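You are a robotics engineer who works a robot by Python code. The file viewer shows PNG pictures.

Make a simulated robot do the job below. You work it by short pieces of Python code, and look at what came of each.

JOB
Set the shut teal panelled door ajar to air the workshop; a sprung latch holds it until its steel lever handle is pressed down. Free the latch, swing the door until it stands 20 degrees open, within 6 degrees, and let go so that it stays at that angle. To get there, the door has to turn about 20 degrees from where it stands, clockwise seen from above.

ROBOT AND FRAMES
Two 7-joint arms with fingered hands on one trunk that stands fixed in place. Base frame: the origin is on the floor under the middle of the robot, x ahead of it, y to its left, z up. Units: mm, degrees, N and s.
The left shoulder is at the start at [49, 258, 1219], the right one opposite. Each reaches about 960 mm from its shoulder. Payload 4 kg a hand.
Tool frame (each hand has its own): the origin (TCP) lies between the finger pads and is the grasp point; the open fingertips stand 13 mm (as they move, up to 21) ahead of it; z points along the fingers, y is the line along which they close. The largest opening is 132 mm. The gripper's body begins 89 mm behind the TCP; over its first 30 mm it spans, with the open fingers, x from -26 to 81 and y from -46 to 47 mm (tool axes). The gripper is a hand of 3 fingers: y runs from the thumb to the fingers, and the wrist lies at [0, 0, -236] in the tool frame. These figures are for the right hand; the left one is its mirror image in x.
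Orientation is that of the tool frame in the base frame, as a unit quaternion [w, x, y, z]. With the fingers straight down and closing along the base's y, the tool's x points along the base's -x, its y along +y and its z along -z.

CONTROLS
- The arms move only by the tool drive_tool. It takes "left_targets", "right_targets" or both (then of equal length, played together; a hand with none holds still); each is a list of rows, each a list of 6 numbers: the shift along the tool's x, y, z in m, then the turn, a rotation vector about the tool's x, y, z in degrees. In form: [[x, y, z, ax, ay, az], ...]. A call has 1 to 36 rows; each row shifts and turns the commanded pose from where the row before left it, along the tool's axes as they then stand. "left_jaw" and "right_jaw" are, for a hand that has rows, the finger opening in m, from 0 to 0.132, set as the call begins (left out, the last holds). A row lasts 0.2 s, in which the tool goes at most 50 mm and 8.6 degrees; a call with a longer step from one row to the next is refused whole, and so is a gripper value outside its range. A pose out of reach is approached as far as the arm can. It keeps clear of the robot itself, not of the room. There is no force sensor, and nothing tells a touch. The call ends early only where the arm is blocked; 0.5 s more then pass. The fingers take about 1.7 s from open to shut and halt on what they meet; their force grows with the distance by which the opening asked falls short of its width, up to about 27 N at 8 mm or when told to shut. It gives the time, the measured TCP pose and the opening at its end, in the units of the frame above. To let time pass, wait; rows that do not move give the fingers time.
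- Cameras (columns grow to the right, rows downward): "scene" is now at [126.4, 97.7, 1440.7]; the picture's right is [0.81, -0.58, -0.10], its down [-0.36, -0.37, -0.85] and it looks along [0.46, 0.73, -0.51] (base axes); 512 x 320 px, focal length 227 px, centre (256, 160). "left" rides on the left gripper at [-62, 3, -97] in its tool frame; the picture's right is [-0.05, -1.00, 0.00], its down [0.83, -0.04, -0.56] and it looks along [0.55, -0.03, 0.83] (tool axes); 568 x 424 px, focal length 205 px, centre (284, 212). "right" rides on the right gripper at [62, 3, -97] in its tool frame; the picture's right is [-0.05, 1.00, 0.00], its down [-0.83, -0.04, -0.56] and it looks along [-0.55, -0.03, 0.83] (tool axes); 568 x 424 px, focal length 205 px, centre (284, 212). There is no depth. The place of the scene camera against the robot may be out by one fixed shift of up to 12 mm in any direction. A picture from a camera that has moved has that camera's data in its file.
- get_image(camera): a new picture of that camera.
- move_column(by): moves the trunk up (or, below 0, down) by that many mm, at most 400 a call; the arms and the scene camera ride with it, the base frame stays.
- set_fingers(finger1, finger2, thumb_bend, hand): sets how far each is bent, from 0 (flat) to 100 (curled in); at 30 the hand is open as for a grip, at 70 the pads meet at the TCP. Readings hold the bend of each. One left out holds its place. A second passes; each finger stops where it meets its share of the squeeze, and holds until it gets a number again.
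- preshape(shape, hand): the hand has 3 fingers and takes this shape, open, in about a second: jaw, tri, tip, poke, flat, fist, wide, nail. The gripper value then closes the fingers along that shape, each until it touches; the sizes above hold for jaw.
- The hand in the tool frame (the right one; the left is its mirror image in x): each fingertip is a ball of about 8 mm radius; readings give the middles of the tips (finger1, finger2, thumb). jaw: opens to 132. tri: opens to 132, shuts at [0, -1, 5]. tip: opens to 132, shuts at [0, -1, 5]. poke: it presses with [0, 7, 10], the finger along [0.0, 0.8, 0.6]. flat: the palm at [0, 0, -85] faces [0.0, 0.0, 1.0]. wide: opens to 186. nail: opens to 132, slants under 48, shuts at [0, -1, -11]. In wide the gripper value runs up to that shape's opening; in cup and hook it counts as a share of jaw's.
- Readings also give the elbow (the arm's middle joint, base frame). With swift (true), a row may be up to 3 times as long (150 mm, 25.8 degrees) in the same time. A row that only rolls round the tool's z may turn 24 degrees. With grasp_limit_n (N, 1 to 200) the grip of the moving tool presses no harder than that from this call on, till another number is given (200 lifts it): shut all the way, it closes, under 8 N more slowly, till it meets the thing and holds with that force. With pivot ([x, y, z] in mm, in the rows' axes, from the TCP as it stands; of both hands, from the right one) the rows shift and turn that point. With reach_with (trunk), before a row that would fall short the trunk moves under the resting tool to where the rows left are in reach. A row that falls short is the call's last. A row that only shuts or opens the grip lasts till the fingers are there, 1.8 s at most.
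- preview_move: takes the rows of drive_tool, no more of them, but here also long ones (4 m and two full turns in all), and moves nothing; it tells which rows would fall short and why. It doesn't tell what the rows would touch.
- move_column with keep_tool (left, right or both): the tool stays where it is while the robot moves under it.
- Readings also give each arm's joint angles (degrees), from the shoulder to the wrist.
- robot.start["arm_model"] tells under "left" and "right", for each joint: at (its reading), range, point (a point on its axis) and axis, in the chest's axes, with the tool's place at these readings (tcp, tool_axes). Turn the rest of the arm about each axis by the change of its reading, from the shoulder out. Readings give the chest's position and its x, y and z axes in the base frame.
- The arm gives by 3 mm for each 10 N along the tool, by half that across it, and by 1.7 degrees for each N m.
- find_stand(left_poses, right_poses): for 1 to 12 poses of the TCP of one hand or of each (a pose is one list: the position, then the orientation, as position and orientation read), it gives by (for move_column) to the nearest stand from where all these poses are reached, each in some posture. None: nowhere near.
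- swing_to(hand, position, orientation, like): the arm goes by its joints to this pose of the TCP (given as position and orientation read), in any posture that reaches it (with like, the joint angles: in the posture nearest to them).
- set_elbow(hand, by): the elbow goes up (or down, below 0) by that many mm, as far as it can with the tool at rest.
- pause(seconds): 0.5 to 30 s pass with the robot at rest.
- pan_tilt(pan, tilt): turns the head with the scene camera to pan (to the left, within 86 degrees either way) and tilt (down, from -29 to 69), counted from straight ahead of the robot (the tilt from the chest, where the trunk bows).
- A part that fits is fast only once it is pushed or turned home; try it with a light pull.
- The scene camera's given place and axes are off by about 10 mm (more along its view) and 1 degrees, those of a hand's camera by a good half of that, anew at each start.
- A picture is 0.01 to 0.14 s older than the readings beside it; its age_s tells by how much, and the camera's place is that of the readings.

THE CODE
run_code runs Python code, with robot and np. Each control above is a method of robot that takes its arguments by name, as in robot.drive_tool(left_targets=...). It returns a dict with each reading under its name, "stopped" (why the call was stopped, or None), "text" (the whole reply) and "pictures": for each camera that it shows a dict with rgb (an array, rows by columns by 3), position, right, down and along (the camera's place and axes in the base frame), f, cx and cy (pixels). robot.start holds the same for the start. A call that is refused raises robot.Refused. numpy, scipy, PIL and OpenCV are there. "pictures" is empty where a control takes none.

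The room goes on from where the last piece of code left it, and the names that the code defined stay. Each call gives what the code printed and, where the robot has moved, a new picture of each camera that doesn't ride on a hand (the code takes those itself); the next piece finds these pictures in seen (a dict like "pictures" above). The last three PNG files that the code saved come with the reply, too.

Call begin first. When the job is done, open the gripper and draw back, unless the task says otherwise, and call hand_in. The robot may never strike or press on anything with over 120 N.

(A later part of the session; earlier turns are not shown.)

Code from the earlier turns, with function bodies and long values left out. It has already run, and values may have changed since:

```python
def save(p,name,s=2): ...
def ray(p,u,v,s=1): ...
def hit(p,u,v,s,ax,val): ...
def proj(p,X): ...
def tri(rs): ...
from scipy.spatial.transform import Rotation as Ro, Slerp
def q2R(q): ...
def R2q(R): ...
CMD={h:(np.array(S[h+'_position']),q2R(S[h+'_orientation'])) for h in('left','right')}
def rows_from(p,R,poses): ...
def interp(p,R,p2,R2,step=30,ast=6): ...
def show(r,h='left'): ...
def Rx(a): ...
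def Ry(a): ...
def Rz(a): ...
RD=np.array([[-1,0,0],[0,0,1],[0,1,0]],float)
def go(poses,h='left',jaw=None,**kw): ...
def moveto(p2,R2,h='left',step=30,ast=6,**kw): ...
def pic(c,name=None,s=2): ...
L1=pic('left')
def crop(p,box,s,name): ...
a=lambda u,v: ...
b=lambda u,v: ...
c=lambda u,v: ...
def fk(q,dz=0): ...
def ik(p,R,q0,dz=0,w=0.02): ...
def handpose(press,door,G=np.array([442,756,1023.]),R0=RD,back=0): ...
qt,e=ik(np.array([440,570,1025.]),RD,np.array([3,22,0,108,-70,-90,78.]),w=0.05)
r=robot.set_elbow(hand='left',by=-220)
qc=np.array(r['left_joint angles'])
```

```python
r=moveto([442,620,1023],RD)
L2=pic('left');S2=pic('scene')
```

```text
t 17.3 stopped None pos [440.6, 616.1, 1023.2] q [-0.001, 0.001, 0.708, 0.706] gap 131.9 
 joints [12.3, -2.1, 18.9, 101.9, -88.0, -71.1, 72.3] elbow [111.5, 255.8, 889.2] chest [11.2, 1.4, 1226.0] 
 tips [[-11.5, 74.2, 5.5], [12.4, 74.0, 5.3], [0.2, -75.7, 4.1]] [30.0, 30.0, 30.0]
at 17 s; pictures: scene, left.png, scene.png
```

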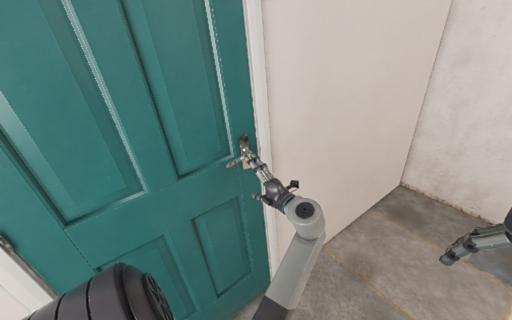

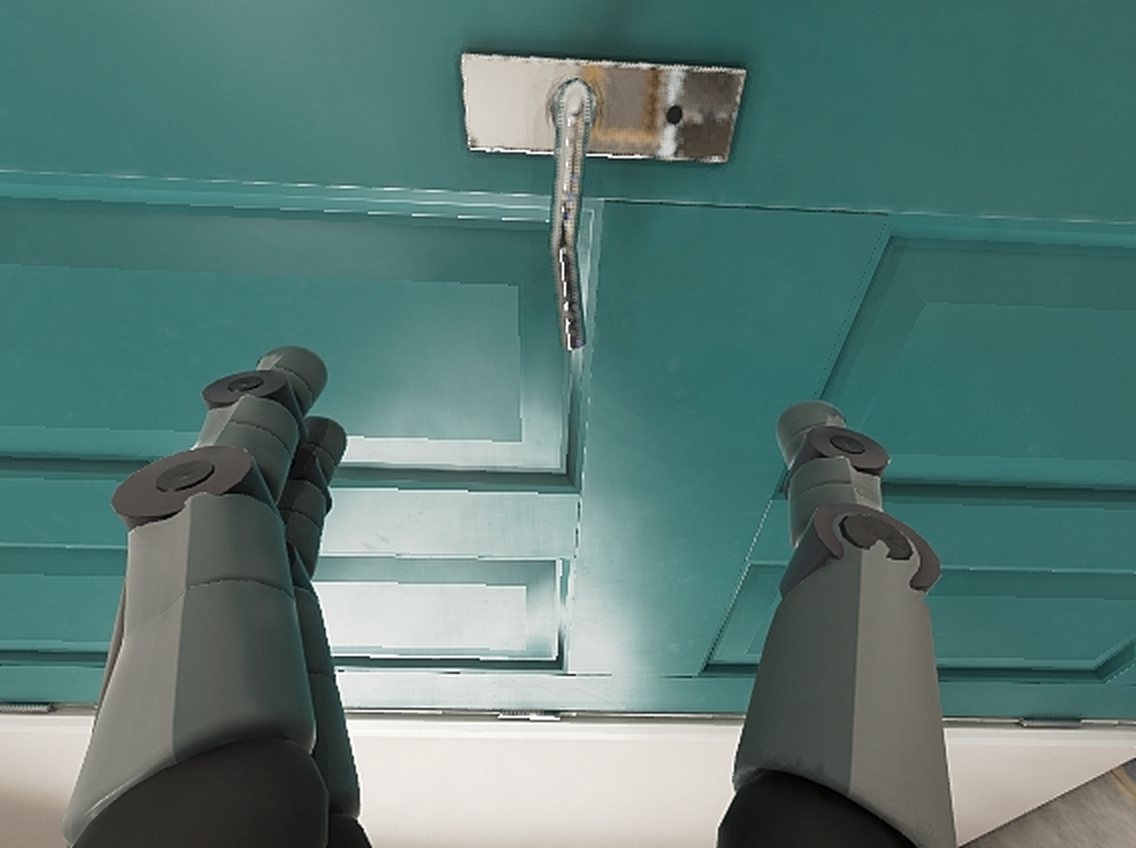

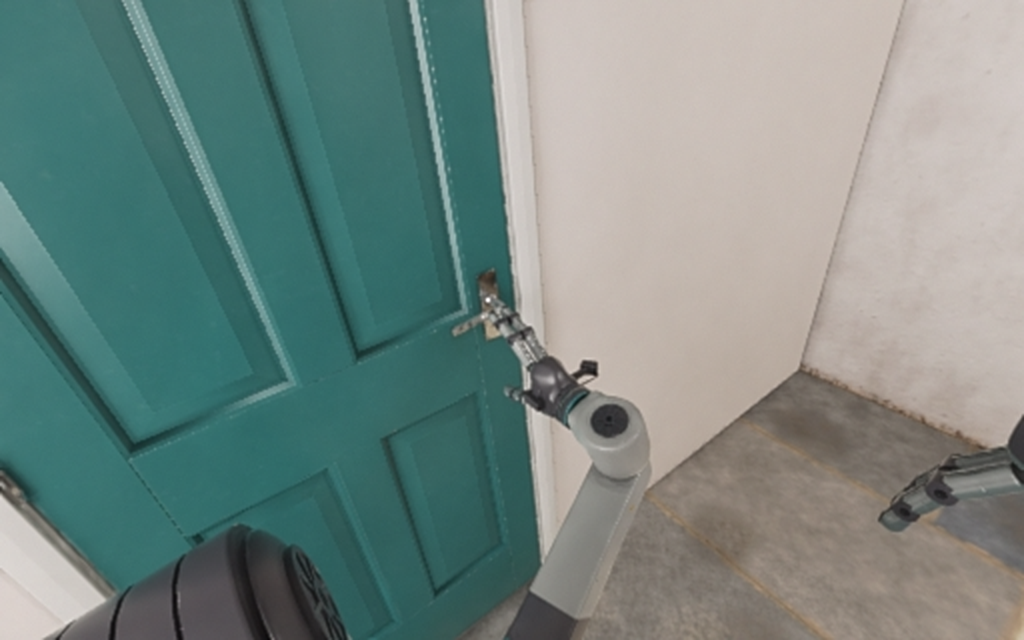

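```python
def sync(r,h='left'): CMD[h]=(np.array(r[h+'_position']),q2R(r[h+'_orientation']))
r=robot.pause(seconds=0.5);show(r);sync(r)
L2=pic('left','x.png')
r=moveto([420,650,1150],RD)
L3=pic('left')
r=moveto([420,650,920],RD)
L4=pic('left','l4.png')
crop(L3,(330,0,500,200),5,'a.png')
crop(L4,(90,0,260,200),5,'b.png')
crop(L2,(220,10,390,210),5,'c.png')
```

```text
t 17.8 stopped None pos [440.8, 616.2, 1023.3] q [-0.002, 0.001, 0.708, 0.706] gap 131.9 
 joints [12.3, -2.1, 18.9, 101.8, -88.1, -71.2, 72.2] elbow [111.5, 255.8, 889.2] chest [11.2, 1.5, 1226.0] 
 tips [[-11.5, 74.2, 5.5], [12.4, 74.0, 5.3], [0.2, -75.7, 4.1]] [30.0, 30.0, 30.0]
t 19.9 stopped None pos [420.4, 653.8, 1147.6] q [0.002, -0.002, 0.709, 0.705] gap 131.9 
 joints [22.7, 1.5, 22.8, 111.0, -79.9, -69.5, 51.1] elbow [172.6, 279.6, 902.5] chest [11.4, 1.7, 1226.0] 
 tips [[-11.5, 74.2, 5.5], [12.4, 74.0, 5.3], [0.2, -75.7, 4.1]] [30.0, 30.0, 30.0]
t 21.9 stopped None pos [422.3, 652.0, 920.1] q [0.002, -0.003, 0.709, 0.706] gap 131.9 
 joints [6.3, -0.1, 22.8, 91.2, -89.6, -67.3, 89.4] elbow [78.1, 268.9, 885.3] chest [11.1, 1.9, 1226.0] 
 tips [[-11.5, 74.2, 5.5], [12.4, 74.0, 5.3], [0.2, -75.7, 4.1]] [30.0, 30.0, 30.0]
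at 22 s; pictures: scene, a.png, b.png, c.png
```

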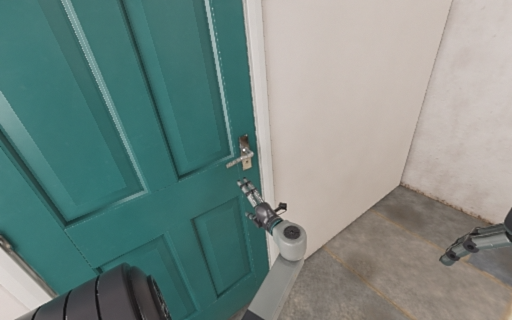

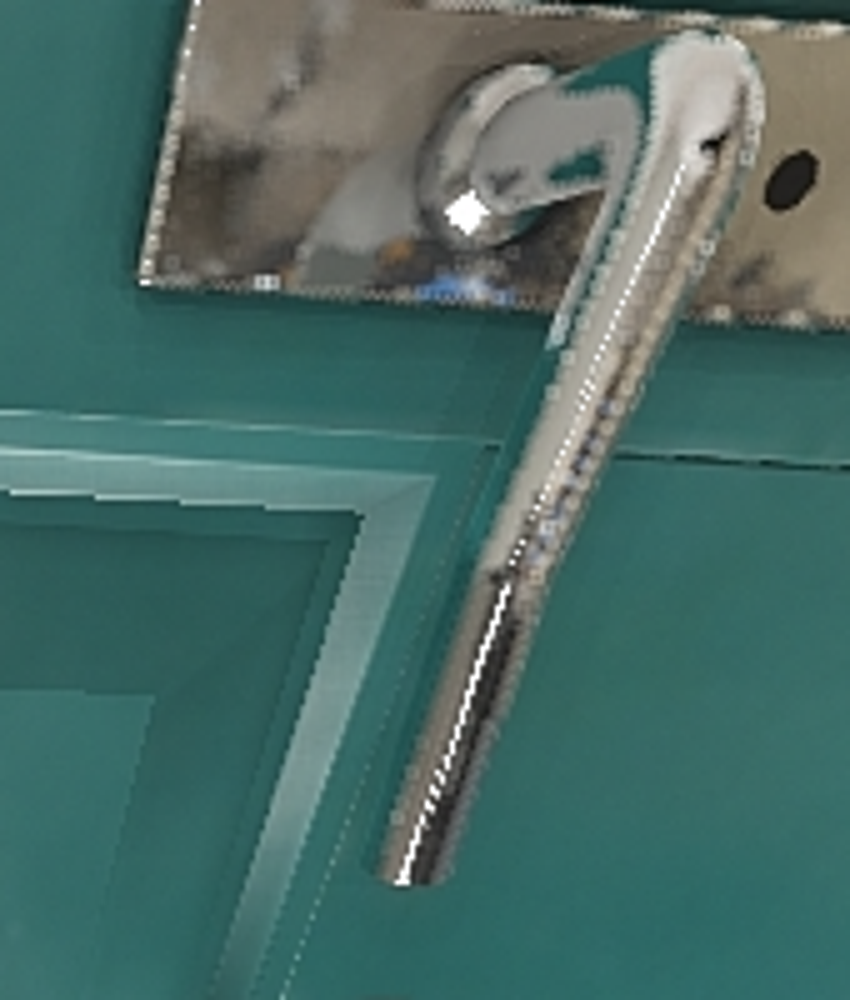

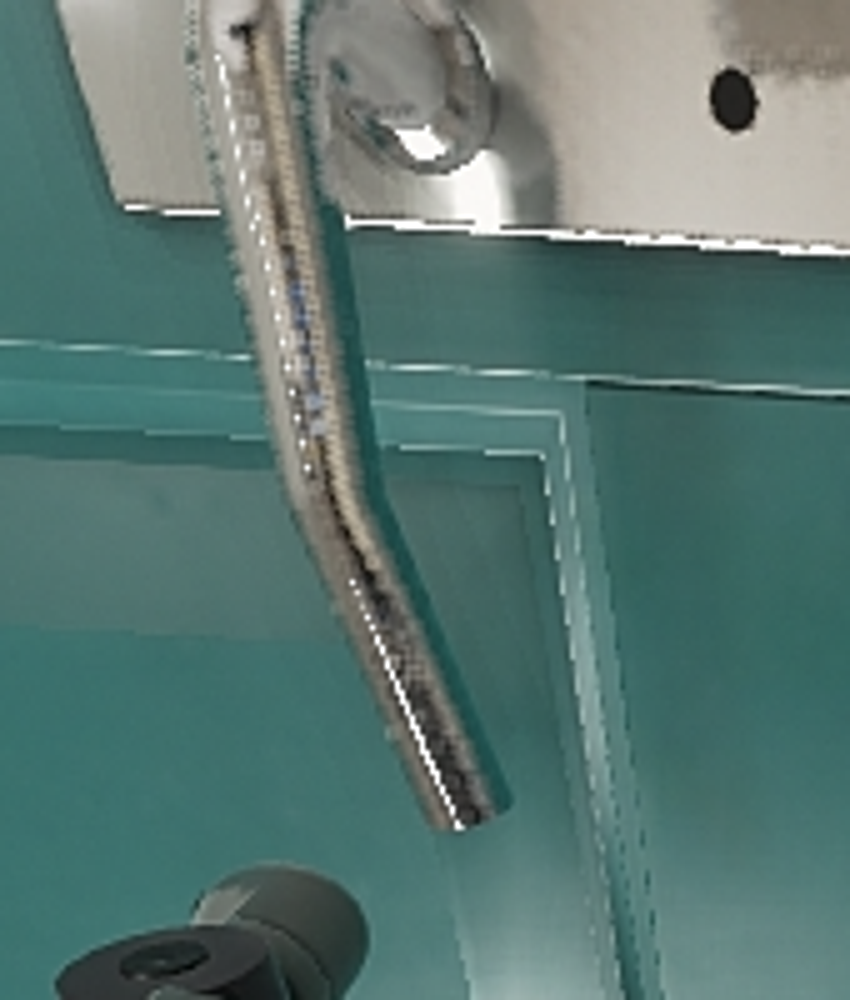

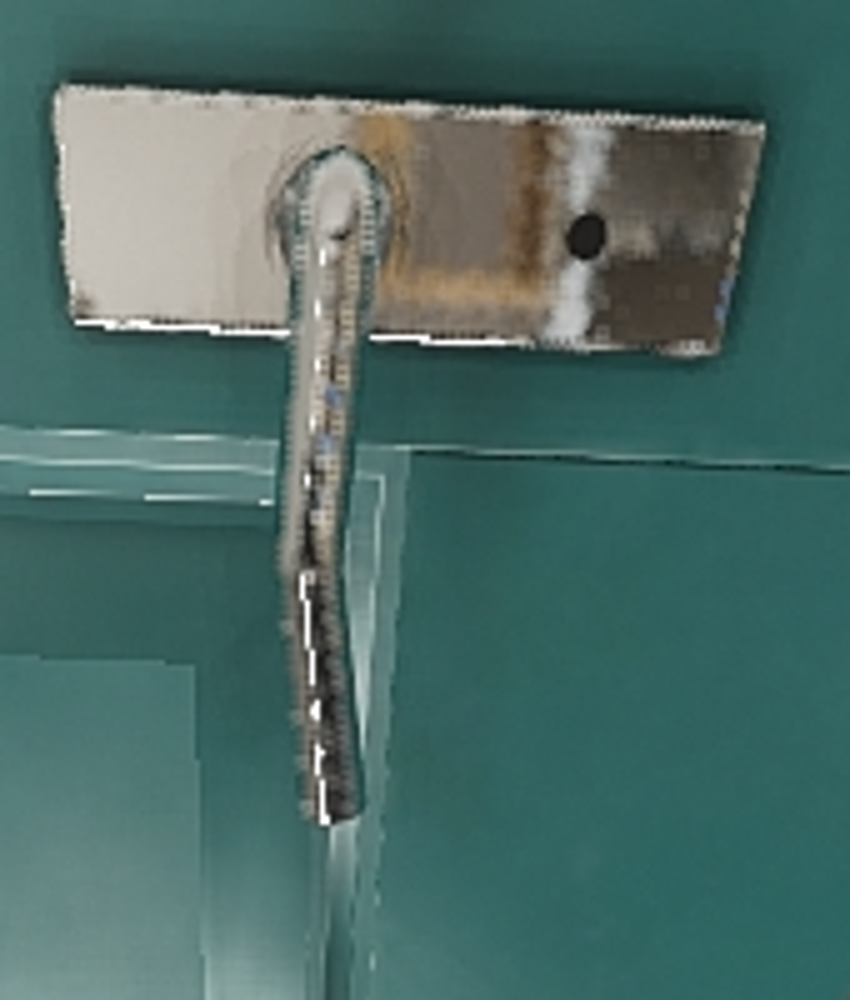

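```python
a=lambda u,v:ray(L3,330+u/5,v/5)
b=lambda u,v:ray(L4,90+u/5,v/5)
c=lambda u,v:ray(L2,220+u/5,10+v/5)
print('tip',tri([a(407,876),b(470,818),c(334,817)]))
print('bend',tri([a(505,570),b(338,505),c(314,560)]))
print('key',tri([a(791,180),b(735,100),c(586,236)]))
print('corner',tri([a(140,285),b(118,208),c(72,324)]))
print('panel',tri([a(487,445),b(585,380),c(410,450)]))
print('neck',tri([a(705,88),c(337,200)]))
print('rose',tri([a(503,155),b(415,80),c(335,218)]))
save(L3,'a.png');save(L4,'b.png')
```

```text
tip (array([ 404.3,  748.5, 1018. ]), [np.float64(1.199501740896517), np.float64(0.4922417529012757), np.float64(0.7351885848312444)])
bend (array([ 460.4,  745.1, 1026.1]), [np.float64(1.5687965742236534), np.float64(2.345865126228584), np.float64(0.9464206892300803)])
key (array([520.6, 799.7, 968.2]), [np.float64(1.3740493066889525), np.float64(1.0611700274474334), np.float64(0.47238651730425524)])
corner (array([ 498.9,  799. , 1082.2]), [np.float64(0.9944504448740454), np.float64(0.8747598882232313), np.float64(0.15747151503843088)])
panel (array([ 477.2,  803.9, 1002.2]), [np.float64(1.249754543670762), np.float64(0.9825619453684179), np.float64(0.6154303775131814)])
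neck (array([ 521. ,  748.5, 1024.3]), [np.float64(1.2446667495809165), np.float64(1.2446667495808157)])
rose (array([ 520.4,  797.6, 1023.2]), [np.float64(1.5135567161663133), np.float64(1.7805676523369296), np.float64(0.5499046962318581)])
at 22 s; pictures: a.png, b.png
```

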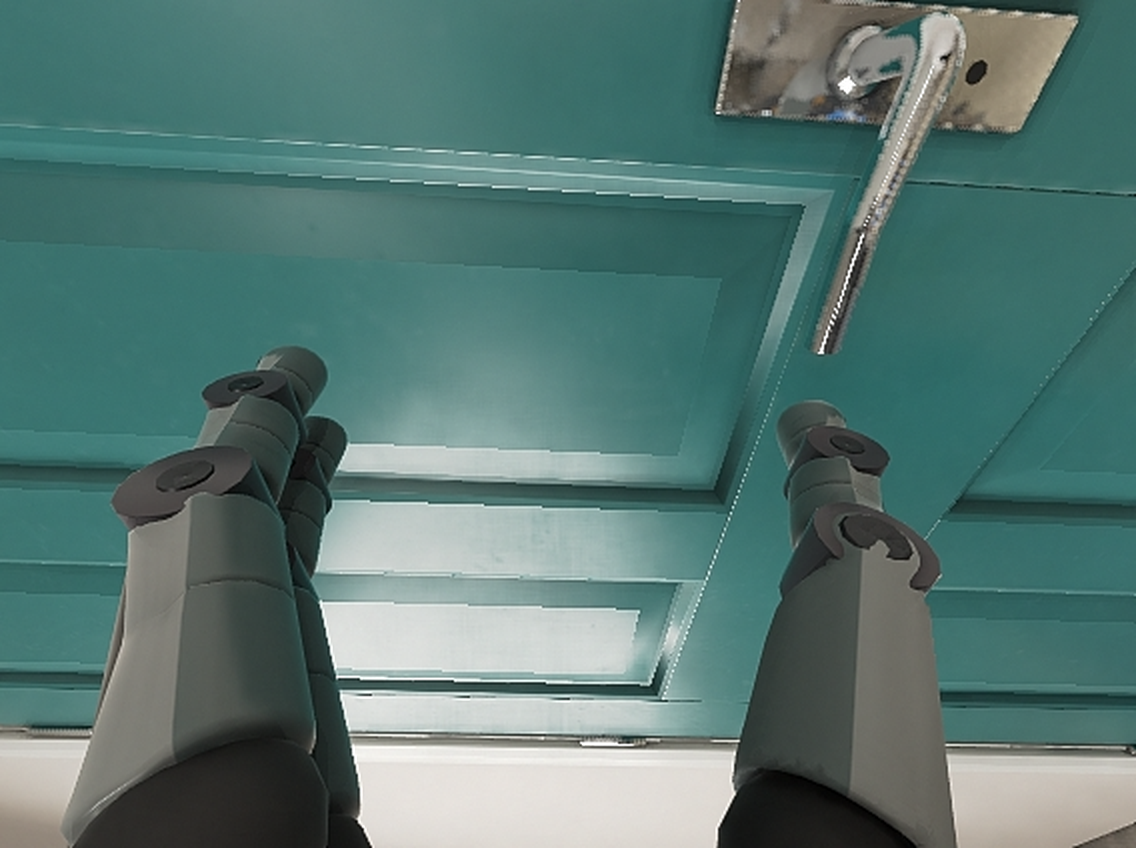

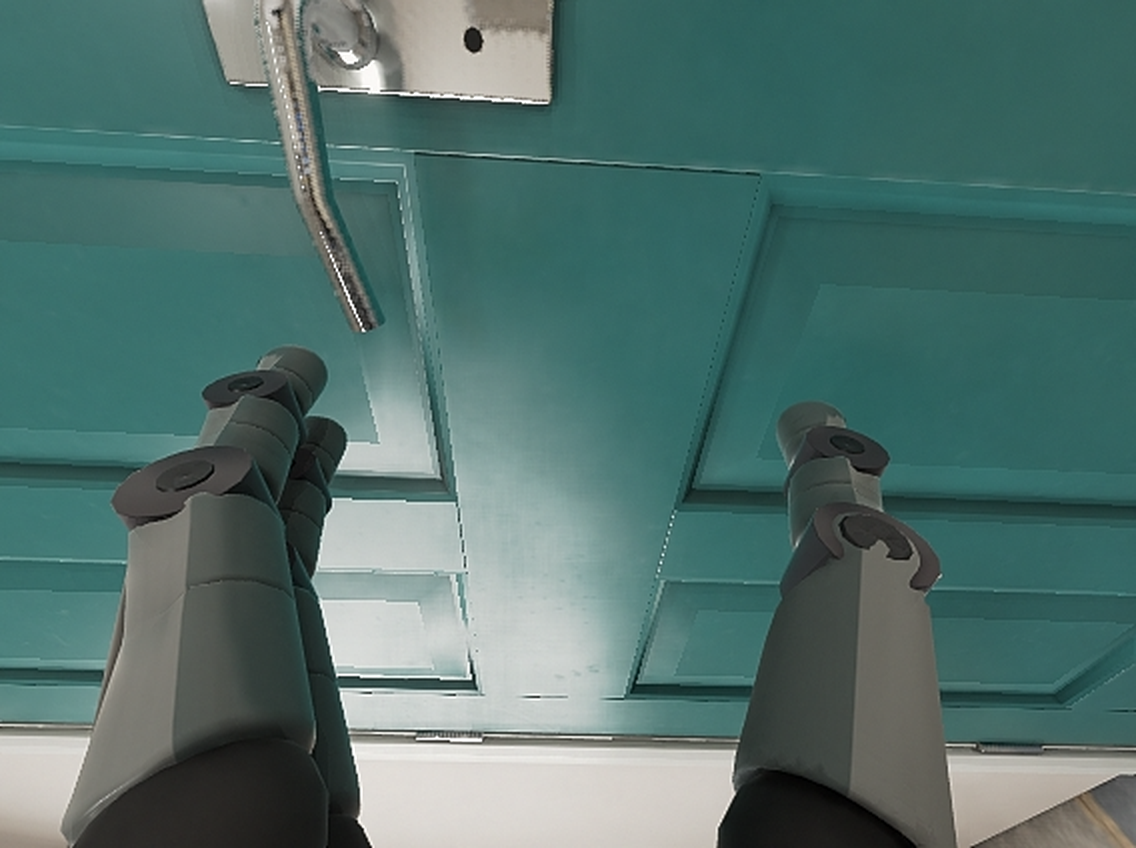

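```python
print('hinge',tri([ray(L3,615,742,2),ray(L4,450,737,2),ray(L2,530,716,2),ray(L1,535,685,2)]))
for p_,uv in((L3,(615,742)),(L4,(450,737)),(L2,(530,716))):print(hit(p_,*uv,2,1,797))
PIV=np.array([520.5,748,1023.]);HIN=np.array([-230,797,0.])
G=np.array([437,760,1022.5]);RG=Ry(-7)@RD
r=moveto(G-[0,70,0],RG,jaw=0.07)
r=robot.pause(seconds=0.7);show(r);sync(r)
r=moveto(G,RG,step=12)
r=robot.pause(seconds=0.5);show(r)
L5=pic('left');S5=pic('scene');crop(S5,(190,110,310,230),7,'b.png')
```

```text
hinge (array([-194.2,  782.1, 1048. ]), [np.float64(2.0540264907969012), np.float64(1.6731636896979605), np.float64(0.9416506536672791), np.float64(2.7929246071115537)])
[-236.7  797.  1039.4]
[-236.9  797.  1054.1]
[-233.6  797.  1050.2]
t 23.2 stopped None pos [437.3, 693.7, 1022.2] q [0.044, -0.046, 0.707, 0.704] gap 82.6 
 joints [15.0, 3.4, 26.1, 96.7, -82.9, -64.8, 79.9] elbow [125.8, 293.2, 890.0] chest [11.4, 1.9, 1226.0] 
 tips [[-11.5, 45.8, 6.0], [12.2, 46.3, 6.2], [0.0, -50.0, 5.2]] [47.0, 47.0, 43.0]
t 24.0 stopped None pos [437.1, 692.5, 1020.8] q [0.044, -0.046, 0.707, 0.704] gap 70.4 
 joints [14.9, 3.4, 26.1, 96.7, -82.9, -64.7, 80.0] elbow [127.5, 292.2, 895.4] chest [11.2, 1.9, 1226.0] 
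 tips [[-11.4, 43.0, 4.7], [11.9, 43.7, 5.3], [0.1, -43.9, 5.6]] [49.0, 49.0, 49.0]
t 25.5 stopped None pos [437.9, 761.1, 1022.6] q [0.044, -0.04, 0.705, 0.706] gap 70.4 
 joints [17.3, 9.7, 30.4, 90.0, -78.9, -59.8, 80.5] elbow [137.2, 331.4, 902.4] chest [10.1, 0.8, 1225.4] 
 tips [[-11.4, 43.0, 4.7], [11.9, 43.7, 5.3], [0.1, -43.9, 5.6]] [49.0, 49.0, 49.0]
t 26.0 stopped None pos [438.1, 760.7, 1022.9] q [0.044, -0.04, 0.705, 0.706] gap 70.4 
 joints [17.3, 9.7, 30.4, 90.0, -78.9, -59.7, 80.5] elbow [137.2, 331.4, 902.4] chest [10.1, 0.6, 1225.4] 
 tips [[-11.4, 43.0, 4.7], [11.9, 43.7, 5.3], [0.1, -43.9, 5.6]] [49.0, 49.0, 49.0]
at 26 s; pictures: scene, left.png, scene.png, b.png
```

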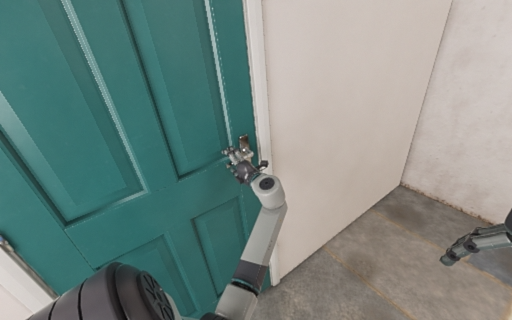

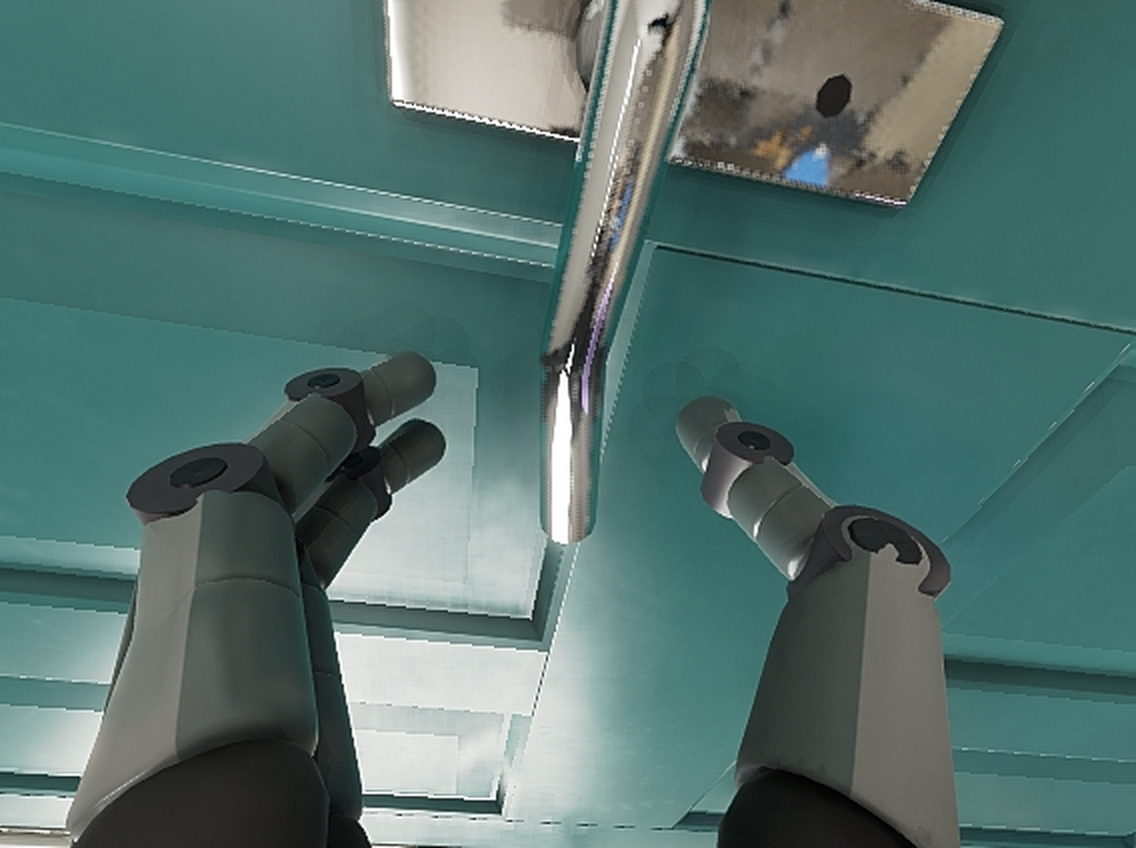

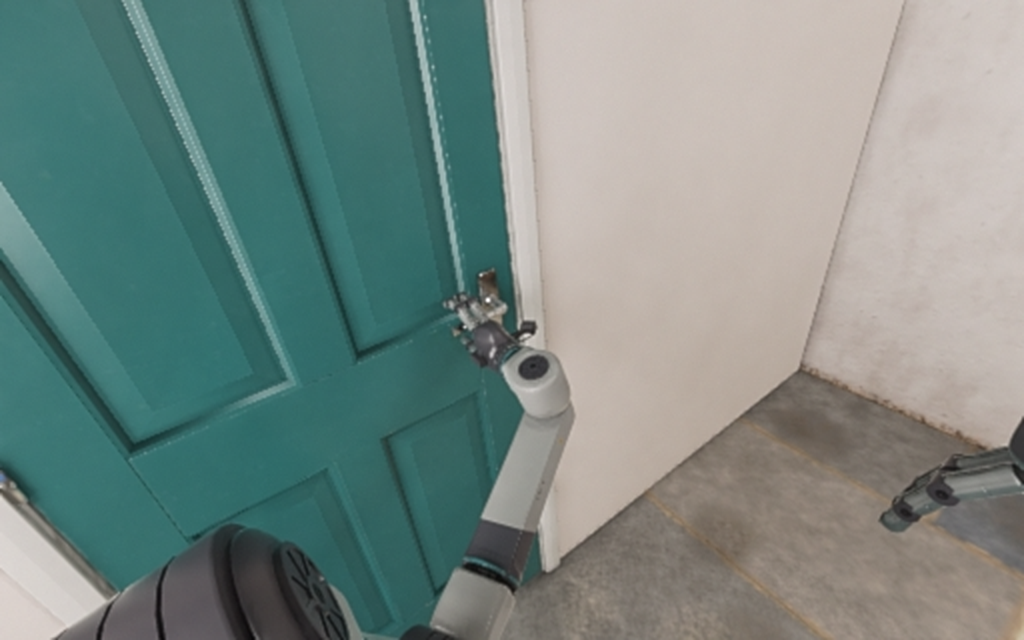

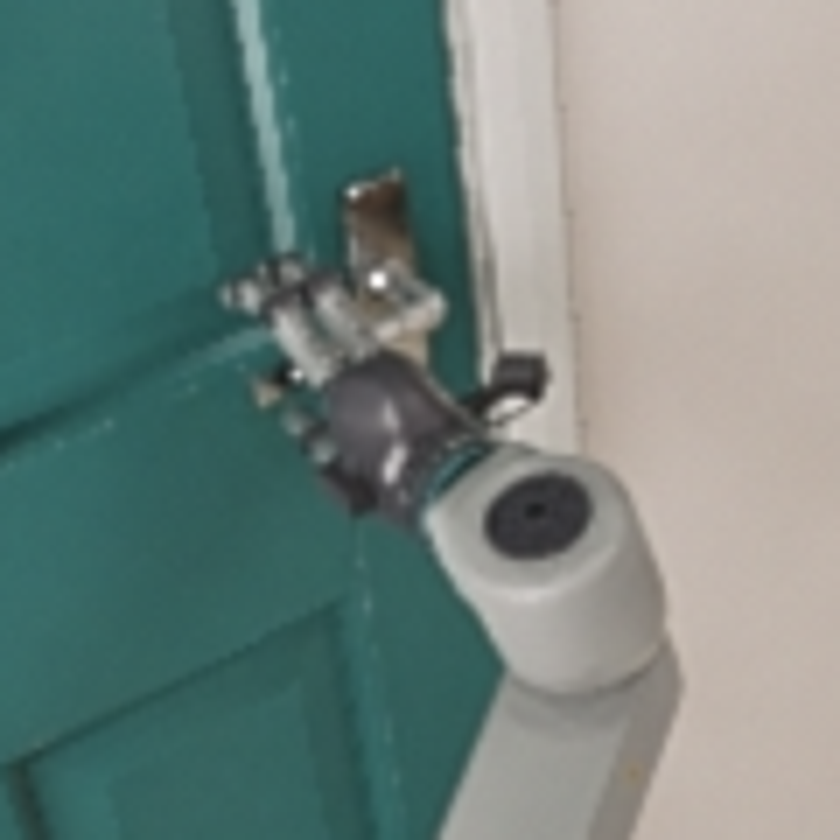

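```python
r=robot.drive_tool(left_targets=[[0]*6]*2,left_jaw=0.0);show(r)
r=robot.pause(seconds=1.0);show(r)
L6=pic('left')
```

```text
t 29.1 stopped None pos [438.4, 761.2, 1020.6] q [0.044, -0.04, 0.706, 0.706] gap 0.5 
 joints [17.2, 9.7, 30.5, 90.0, -78.8, -59.7, 80.6] elbow [133.7, 334.8, 900.5] chest [10.5, 1.1, 1225.3] 
 tips [[-12.4, 4.5, 2.9], [12.3, 3.5, 2.5], [0.2, -7.7, 2.5]] [72.0, 72.0, 70.0]
t 30.1 stopped None pos [439.1, 761.1, 1019.0] q [0.044, -0.04, 0.706, 0.706] gap 0.0 
 joints [17.1, 9.7, 30.5, 89.9, -78.9, -59.7, 80.8] elbow [134.1, 331.4, 900.6] chest [12.5, 3.9, 1226.2] 
 tips [[-12.6, 0.0, 1.5], [11.5, 1.0, 2.9], [0.5, -4.6, 1.2]] [74.0, 74.0, 72.0]
at 30 s; pictures: scene, left.png
```

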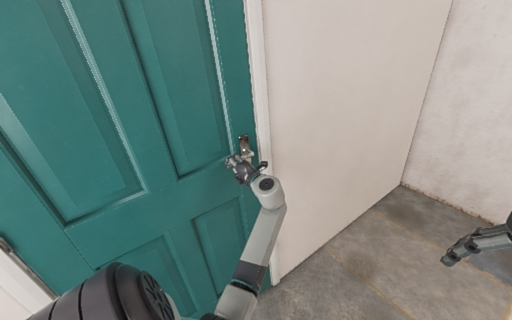

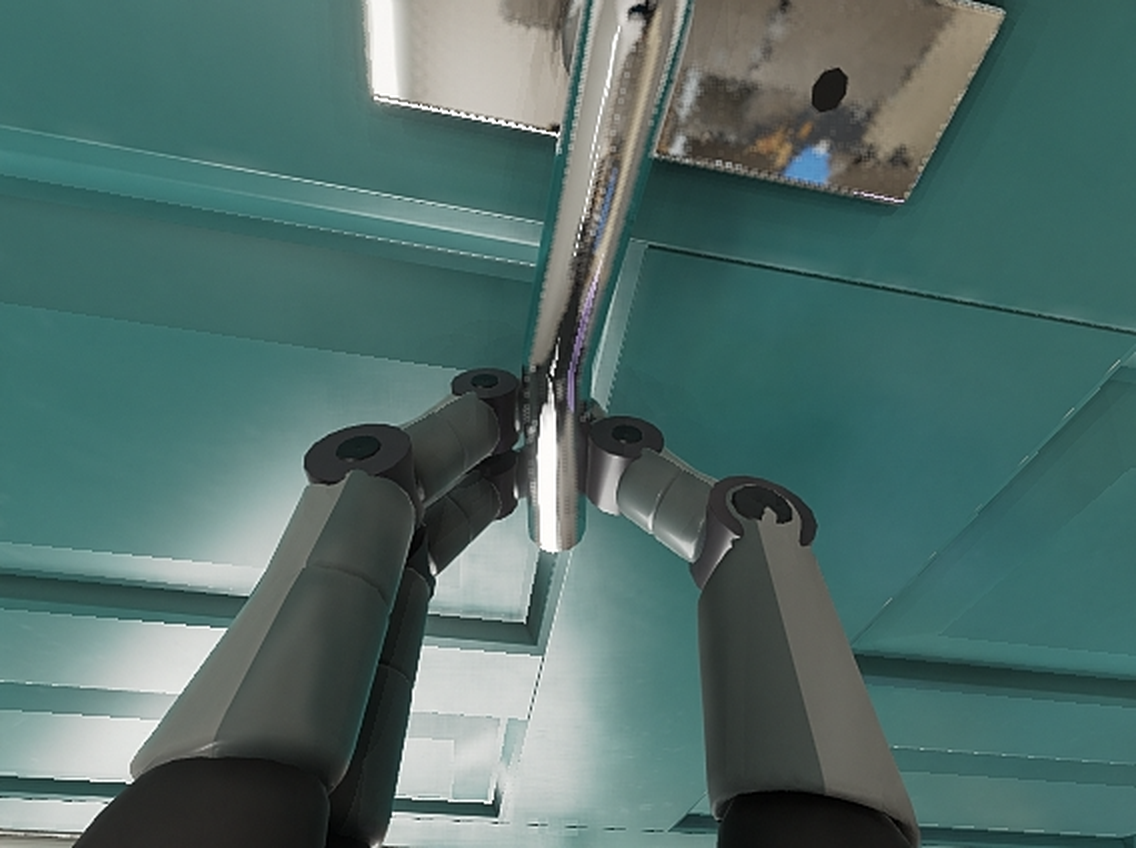

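```python
ST=[0.,0.]
def hp(press,door,back=0): return handpose(press,door,G=G,R0=RG,back=back)
def arc(press,door,dp=3.,dd=1.,**kw):
    n=max(1,int(np.ceil(max(abs(press-ST[0])/dp,abs(door-ST[1])/dd))))
    ps=[hp(ST[0]+(press-ST[0])*i/n,ST[1]+(door-ST[1])*i/n) for i in range(1,n+1)]
    r=go(ps,**kw);ST[:]=[press,door]
    r=robot.pause(seconds=0.5) if not r['stopped'] else r
    p,R=hp(press,door);e=np.array(r['left_position'])-p
    print('err base',e,'tool',R.T@e,'rot',np.degrees(Ro.from_matrix(R.T@q2R(r['left_orientation'])).as_rotvec()),r['left_fingertips'])
    return r
r=arc(20,0)
L7=pic('left')
```

```text
t 31.9 stopped None pos [442.0, 761.7, 995.2] q [0.165, -0.165, 0.685, 0.69] gap 0.0 
 joints [17.0, 9.2, 30.7, 86.2, -82.2, -59.1, 105.7] elbow [133.7, 328.5, 901.0] chest [12.3, 2.8, 1225.7] 
 tips [[-11.6, 0.1, 2.2], [12.7, 1.9, 2.0], [-0.4, -2.8, 1.2]] [74.0, 73.0, 74.0]
err base [-0.1  1.7  1.2] tool [-0.5  1.1  1.7] rot [-0.2 -0.1  0. ] [[-11.6, 0.1, 2.2], [12.7, 1.9, 2.0], [-0.4, -2.8, 1.2]]
at 32 s; pictures: scene, left.png
```

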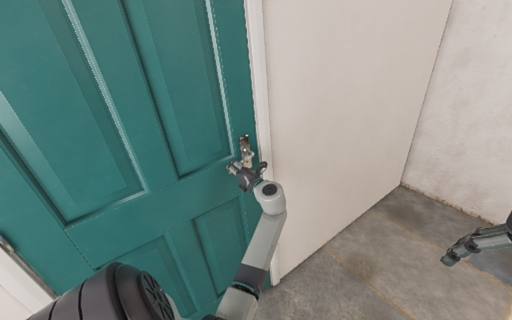

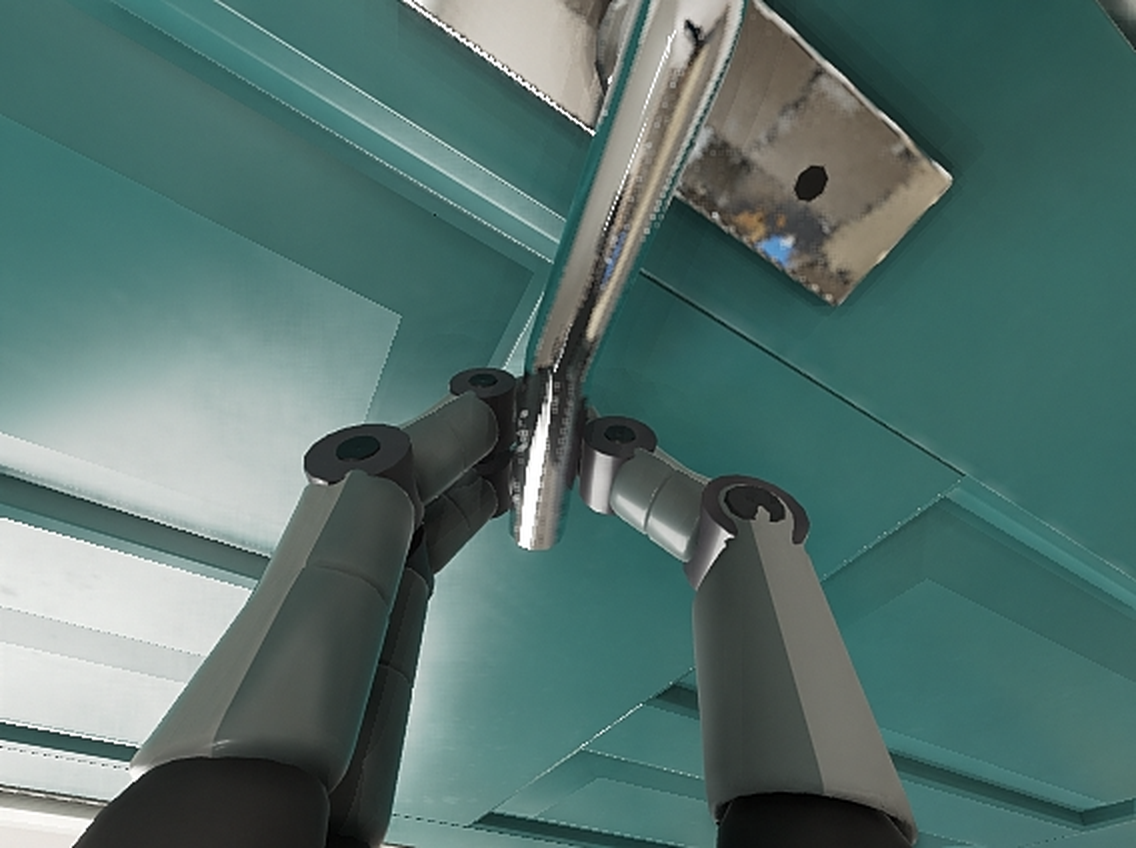

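```python
def lever(p,u,v):
    X=hit(p,u,v,2,1,748.5);d=X-PIV
    return X,np.degrees(np.arctan2(-d[2],-d[0])),np.hypot(d[0],d[2])
print(lever(L5,568,535),lever(L6,555,543),lever(L7,536,542))
r=arc(34,0,dp=2)
L8=pic('left')
```

```text
(array([ 402.6,  748.5, 1016.1]), np.float64(3.3589529841115207), np.float64(118.14856309823664)) (array([ 400. ,  748.5, 1016.9]), np.float64(2.9022729284193662), np.float64(120.64229578370983)) (array([405.2, 748.5, 985.7]), np.float64(17.93551313644814), np.float64(121.17113018383878))
t 34.3 stopped None pos [449.0, 762.3, 977.1] q [0.248, -0.246, 0.661, 0.665] gap 0.0 
 joints [17.4, 9.3, 30.4, 82.8, -84.0, -58.8, 123.1] elbow [137.2, 330.7, 899.9] chest [12.3, 2.5, 1225.7] 
 tips [[-11.6, 0.1, 2.2], [12.7, 1.9, 2.0], [0.0, -1.7, 0.9]] [74.0, 73.0, 74.0]
err base [-2.2  2.4  0.7] tool [1.2 1.9 2.4] rot [-0.2 -0.3  0.1] [[-11.6, 0.1, 2.2], [12.7, 1.9, 2.0], [0.0, -1.7, 0.9]]
at 35 s; pictures: scene, left.png
```

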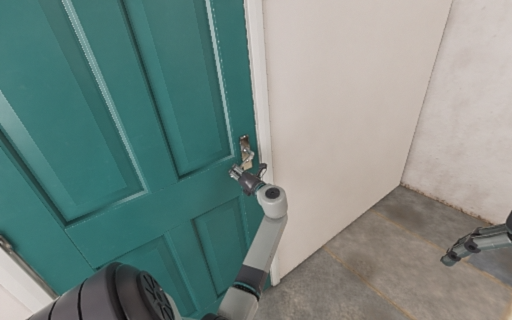

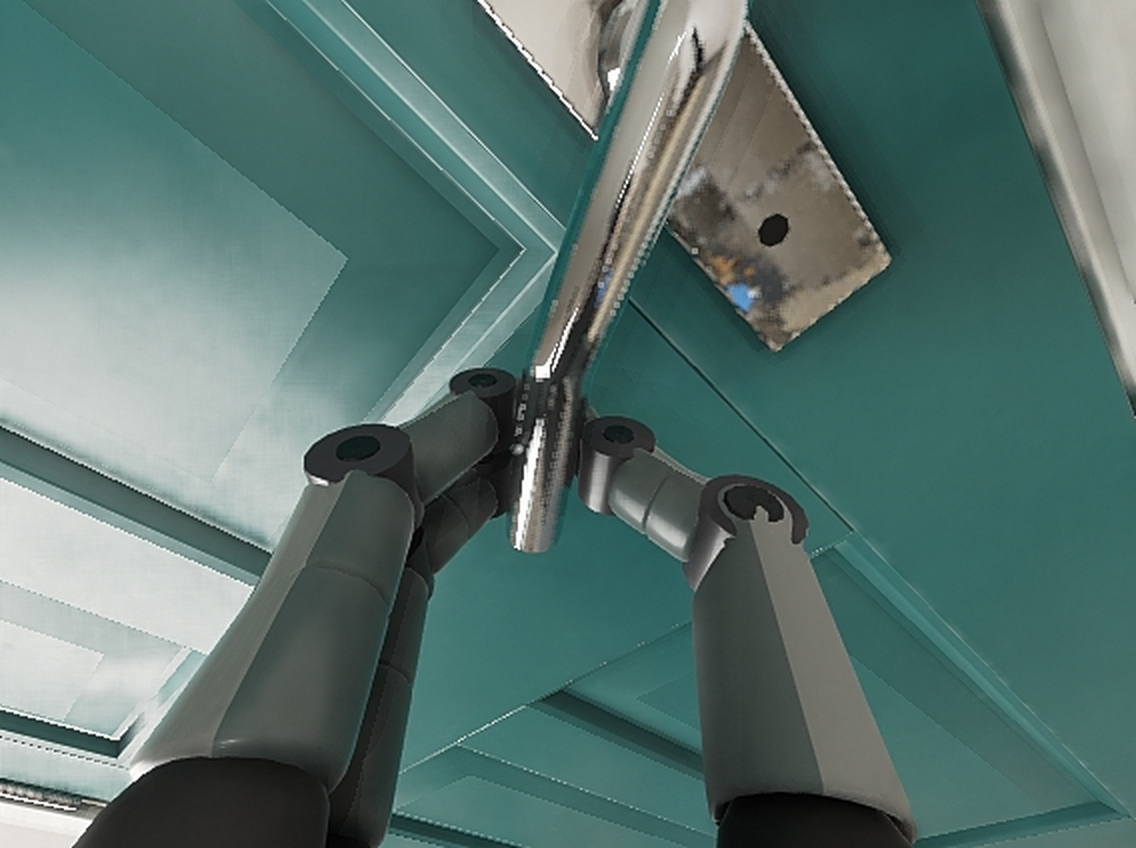

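```python
print(lever(L8,533,545))
for a_ in (38,42,46):
    r=arc(a_,0,dp=2)
    p,R=hp(a_,0);e=R.T@(np.array(r['left_position'])-p)
    L9=pic('left','p%d.png'%a_)
    print(lever(L9,533,545))
    if e[1]>4 or r['stopped']:break
```

```text
(array([415.5, 748.5, 960. ]), np.float64(30.968983142598077), np.float64(122.4664735959689))
t 35.7 stopped None pos [456.6, 757.2, 971.1] q [0.272, -0.268, 0.652, 0.654] gap 0.0 
 joints [17.7, 9.1, 30.0, 81.7, -84.6, -59.0, 128.3] elbow [140.1, 326.9, 900.6] chest [11.1, 2.3, 1226.1] 
 tips [[-11.6, 0.1, 2.2], [12.1, 0.7, 2.8], [0.0, -1.7, 0.9]] [74.0, 73.0, 74.0]
err base [-1.  -1.4  0.8] tool [ 0.1  1.3 -1.4] rot [-0.1 -0.3 -0. ] [[-11.6, 0.1, 2.2], [12.1, 0.7, 2.8], [0.0, -1.7, 0.9]]
(array([416.9, 748.5, 948.1]), np.float64(35.86760524936882), np.float64(127.84601161170482))
t 37.3 stopped None pos [459.0, 759.1, 968.1] q [0.294, -0.29, 0.644, 0.644] gap 0.0 
 joints [18.0, 9.3, 29.8, 80.6, -84.8, -58.9, 132.9] elbow [139.1, 325.2, 903.1] chest [10.9, 2.4, 1226.1] 
 tips [[-11.6, 0.1, 2.2], [12.1, 0.7, 2.8], [0.0, -1.7, 0.9]] [74.0, 73.0, 74.0]
err base [ 0.3 -0.9  1.3] tool [-1.2  0.6 -0.9] rot [ 0.3 -0.3  0.1] [[-11.6, 0.1, 2.2], [12.1, 0.7, 2.8], [0.0, -1.7, 0.9]]
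(array([421.5, 748.5, 940.5]), np.float64(39.81831258407555), np.float64(128.88405504161392))
t 38.4 stopped None pos [463.5, 758.5, 963.1] q [0.316, -0.315, 0.633, 0.633] gap 0.0 
 joints [18.6, 9.4, 29.5, 79.2, -85.5, -59.4, 138.0] elbow [145.4, 329.6, 902.2] chest [10.8, 2.6, 1226.1] 
 tips [[-11.6, 0.1, 2.2], [12.1, 0.7, 2.8], [0.0, -1.7, 0.9]] [74.0, 73.0, 74.0]
err base [ 0.7 -1.6  0.6] tool [-0.9 -0.2 -1.6] rot [ 0.  -0.1  0. ] [[-11.6, 0.1, 2.2], [12.1, 0.7, 2.8], [0.0, -1.7, 0.9]]
(array([429. , 748.5, 932.4]), np.float64(44.69293637586629), np.float64(128.75295092064184))
at 39 s; pictures: scene, p38.png, p42.png, p46.png
```

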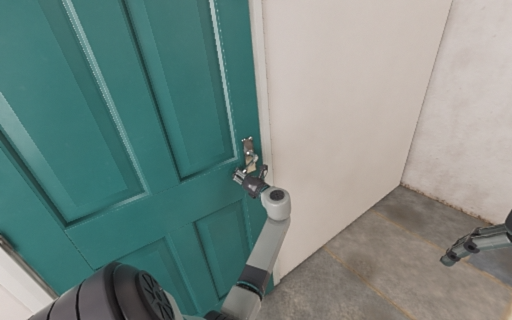

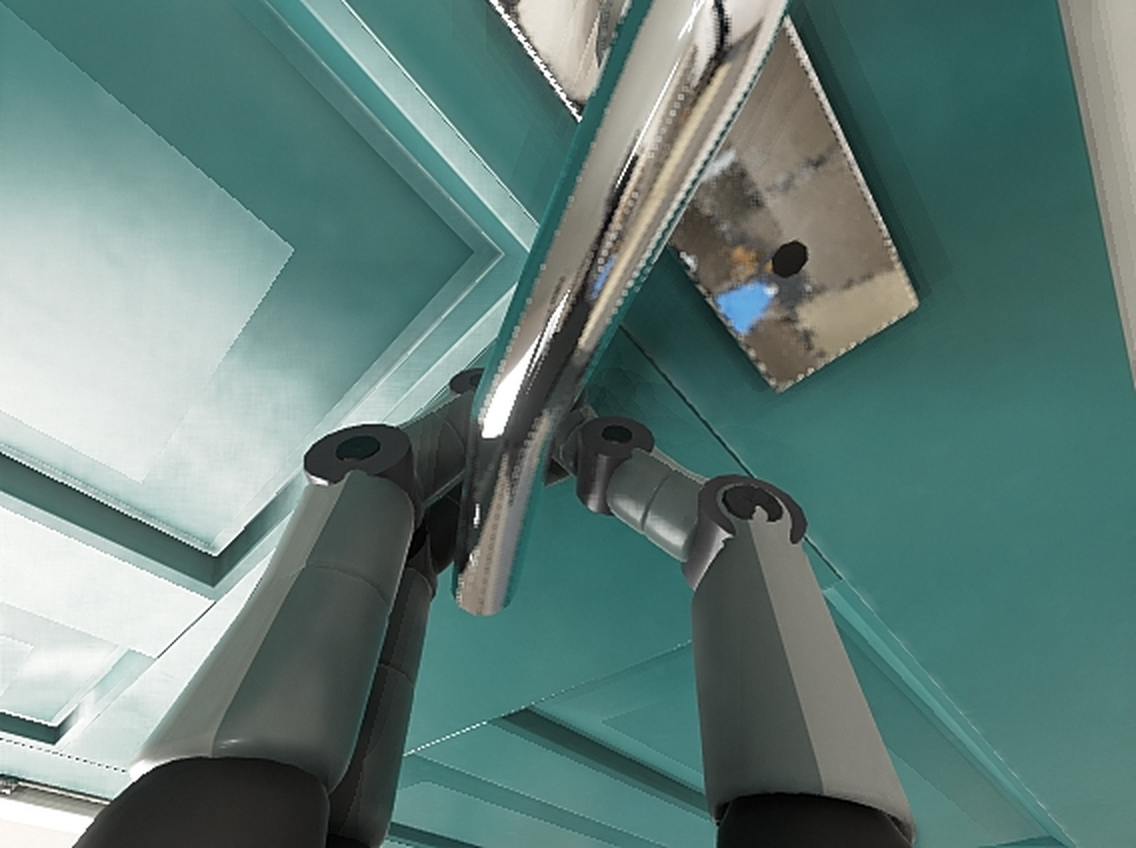

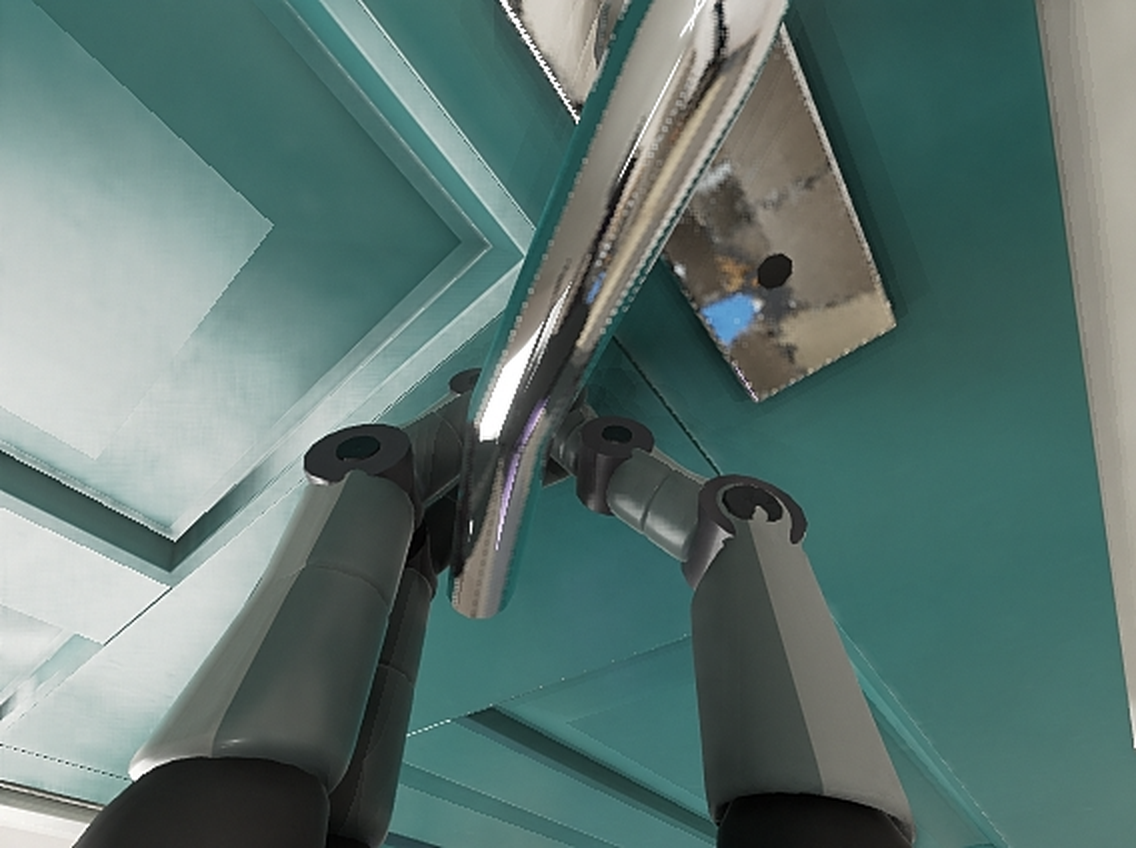

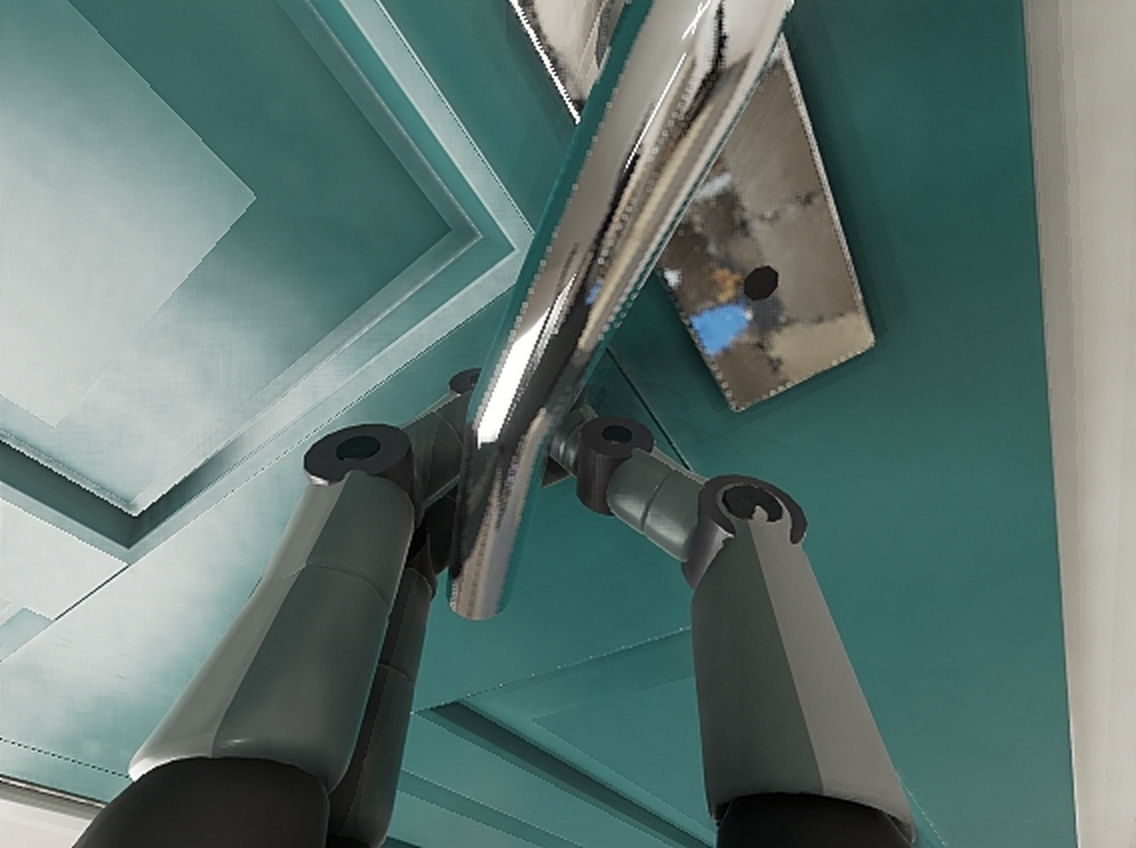

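```python
r=arc(44,5,dd=0.4)
L10=pic('left');S10=pic('scene')
```

```text
t 42.0 stopped None pos [454.1, 697.3, 965.5] q [0.335, -0.275, 0.651, 0.624] gap 0.0 
 joints [11.6, 3.5, 26.5, 90.9, -85.0, -58.2, 133.2] elbow [104.8, 292.7, 889.5] chest [10.6, 2.1, 1226.1] 
 tips [[-11.6, 0.1, 2.2], [12.1, 0.7, 2.8], [0.0, -1.7, 0.9]] [74.0, 73.0, 74.0]
err base [-0.8 -2.4  0.9] tool [-0.3  1.  -2.5] rot [ 0.2 -0.3 -0.1] [[-11.6, 0.1, 2.2], [12.1, 0.7, 2.8], [0.0, -1.7, 0.9]]
at 42 s; pictures: scene, left.png, scene.png
```

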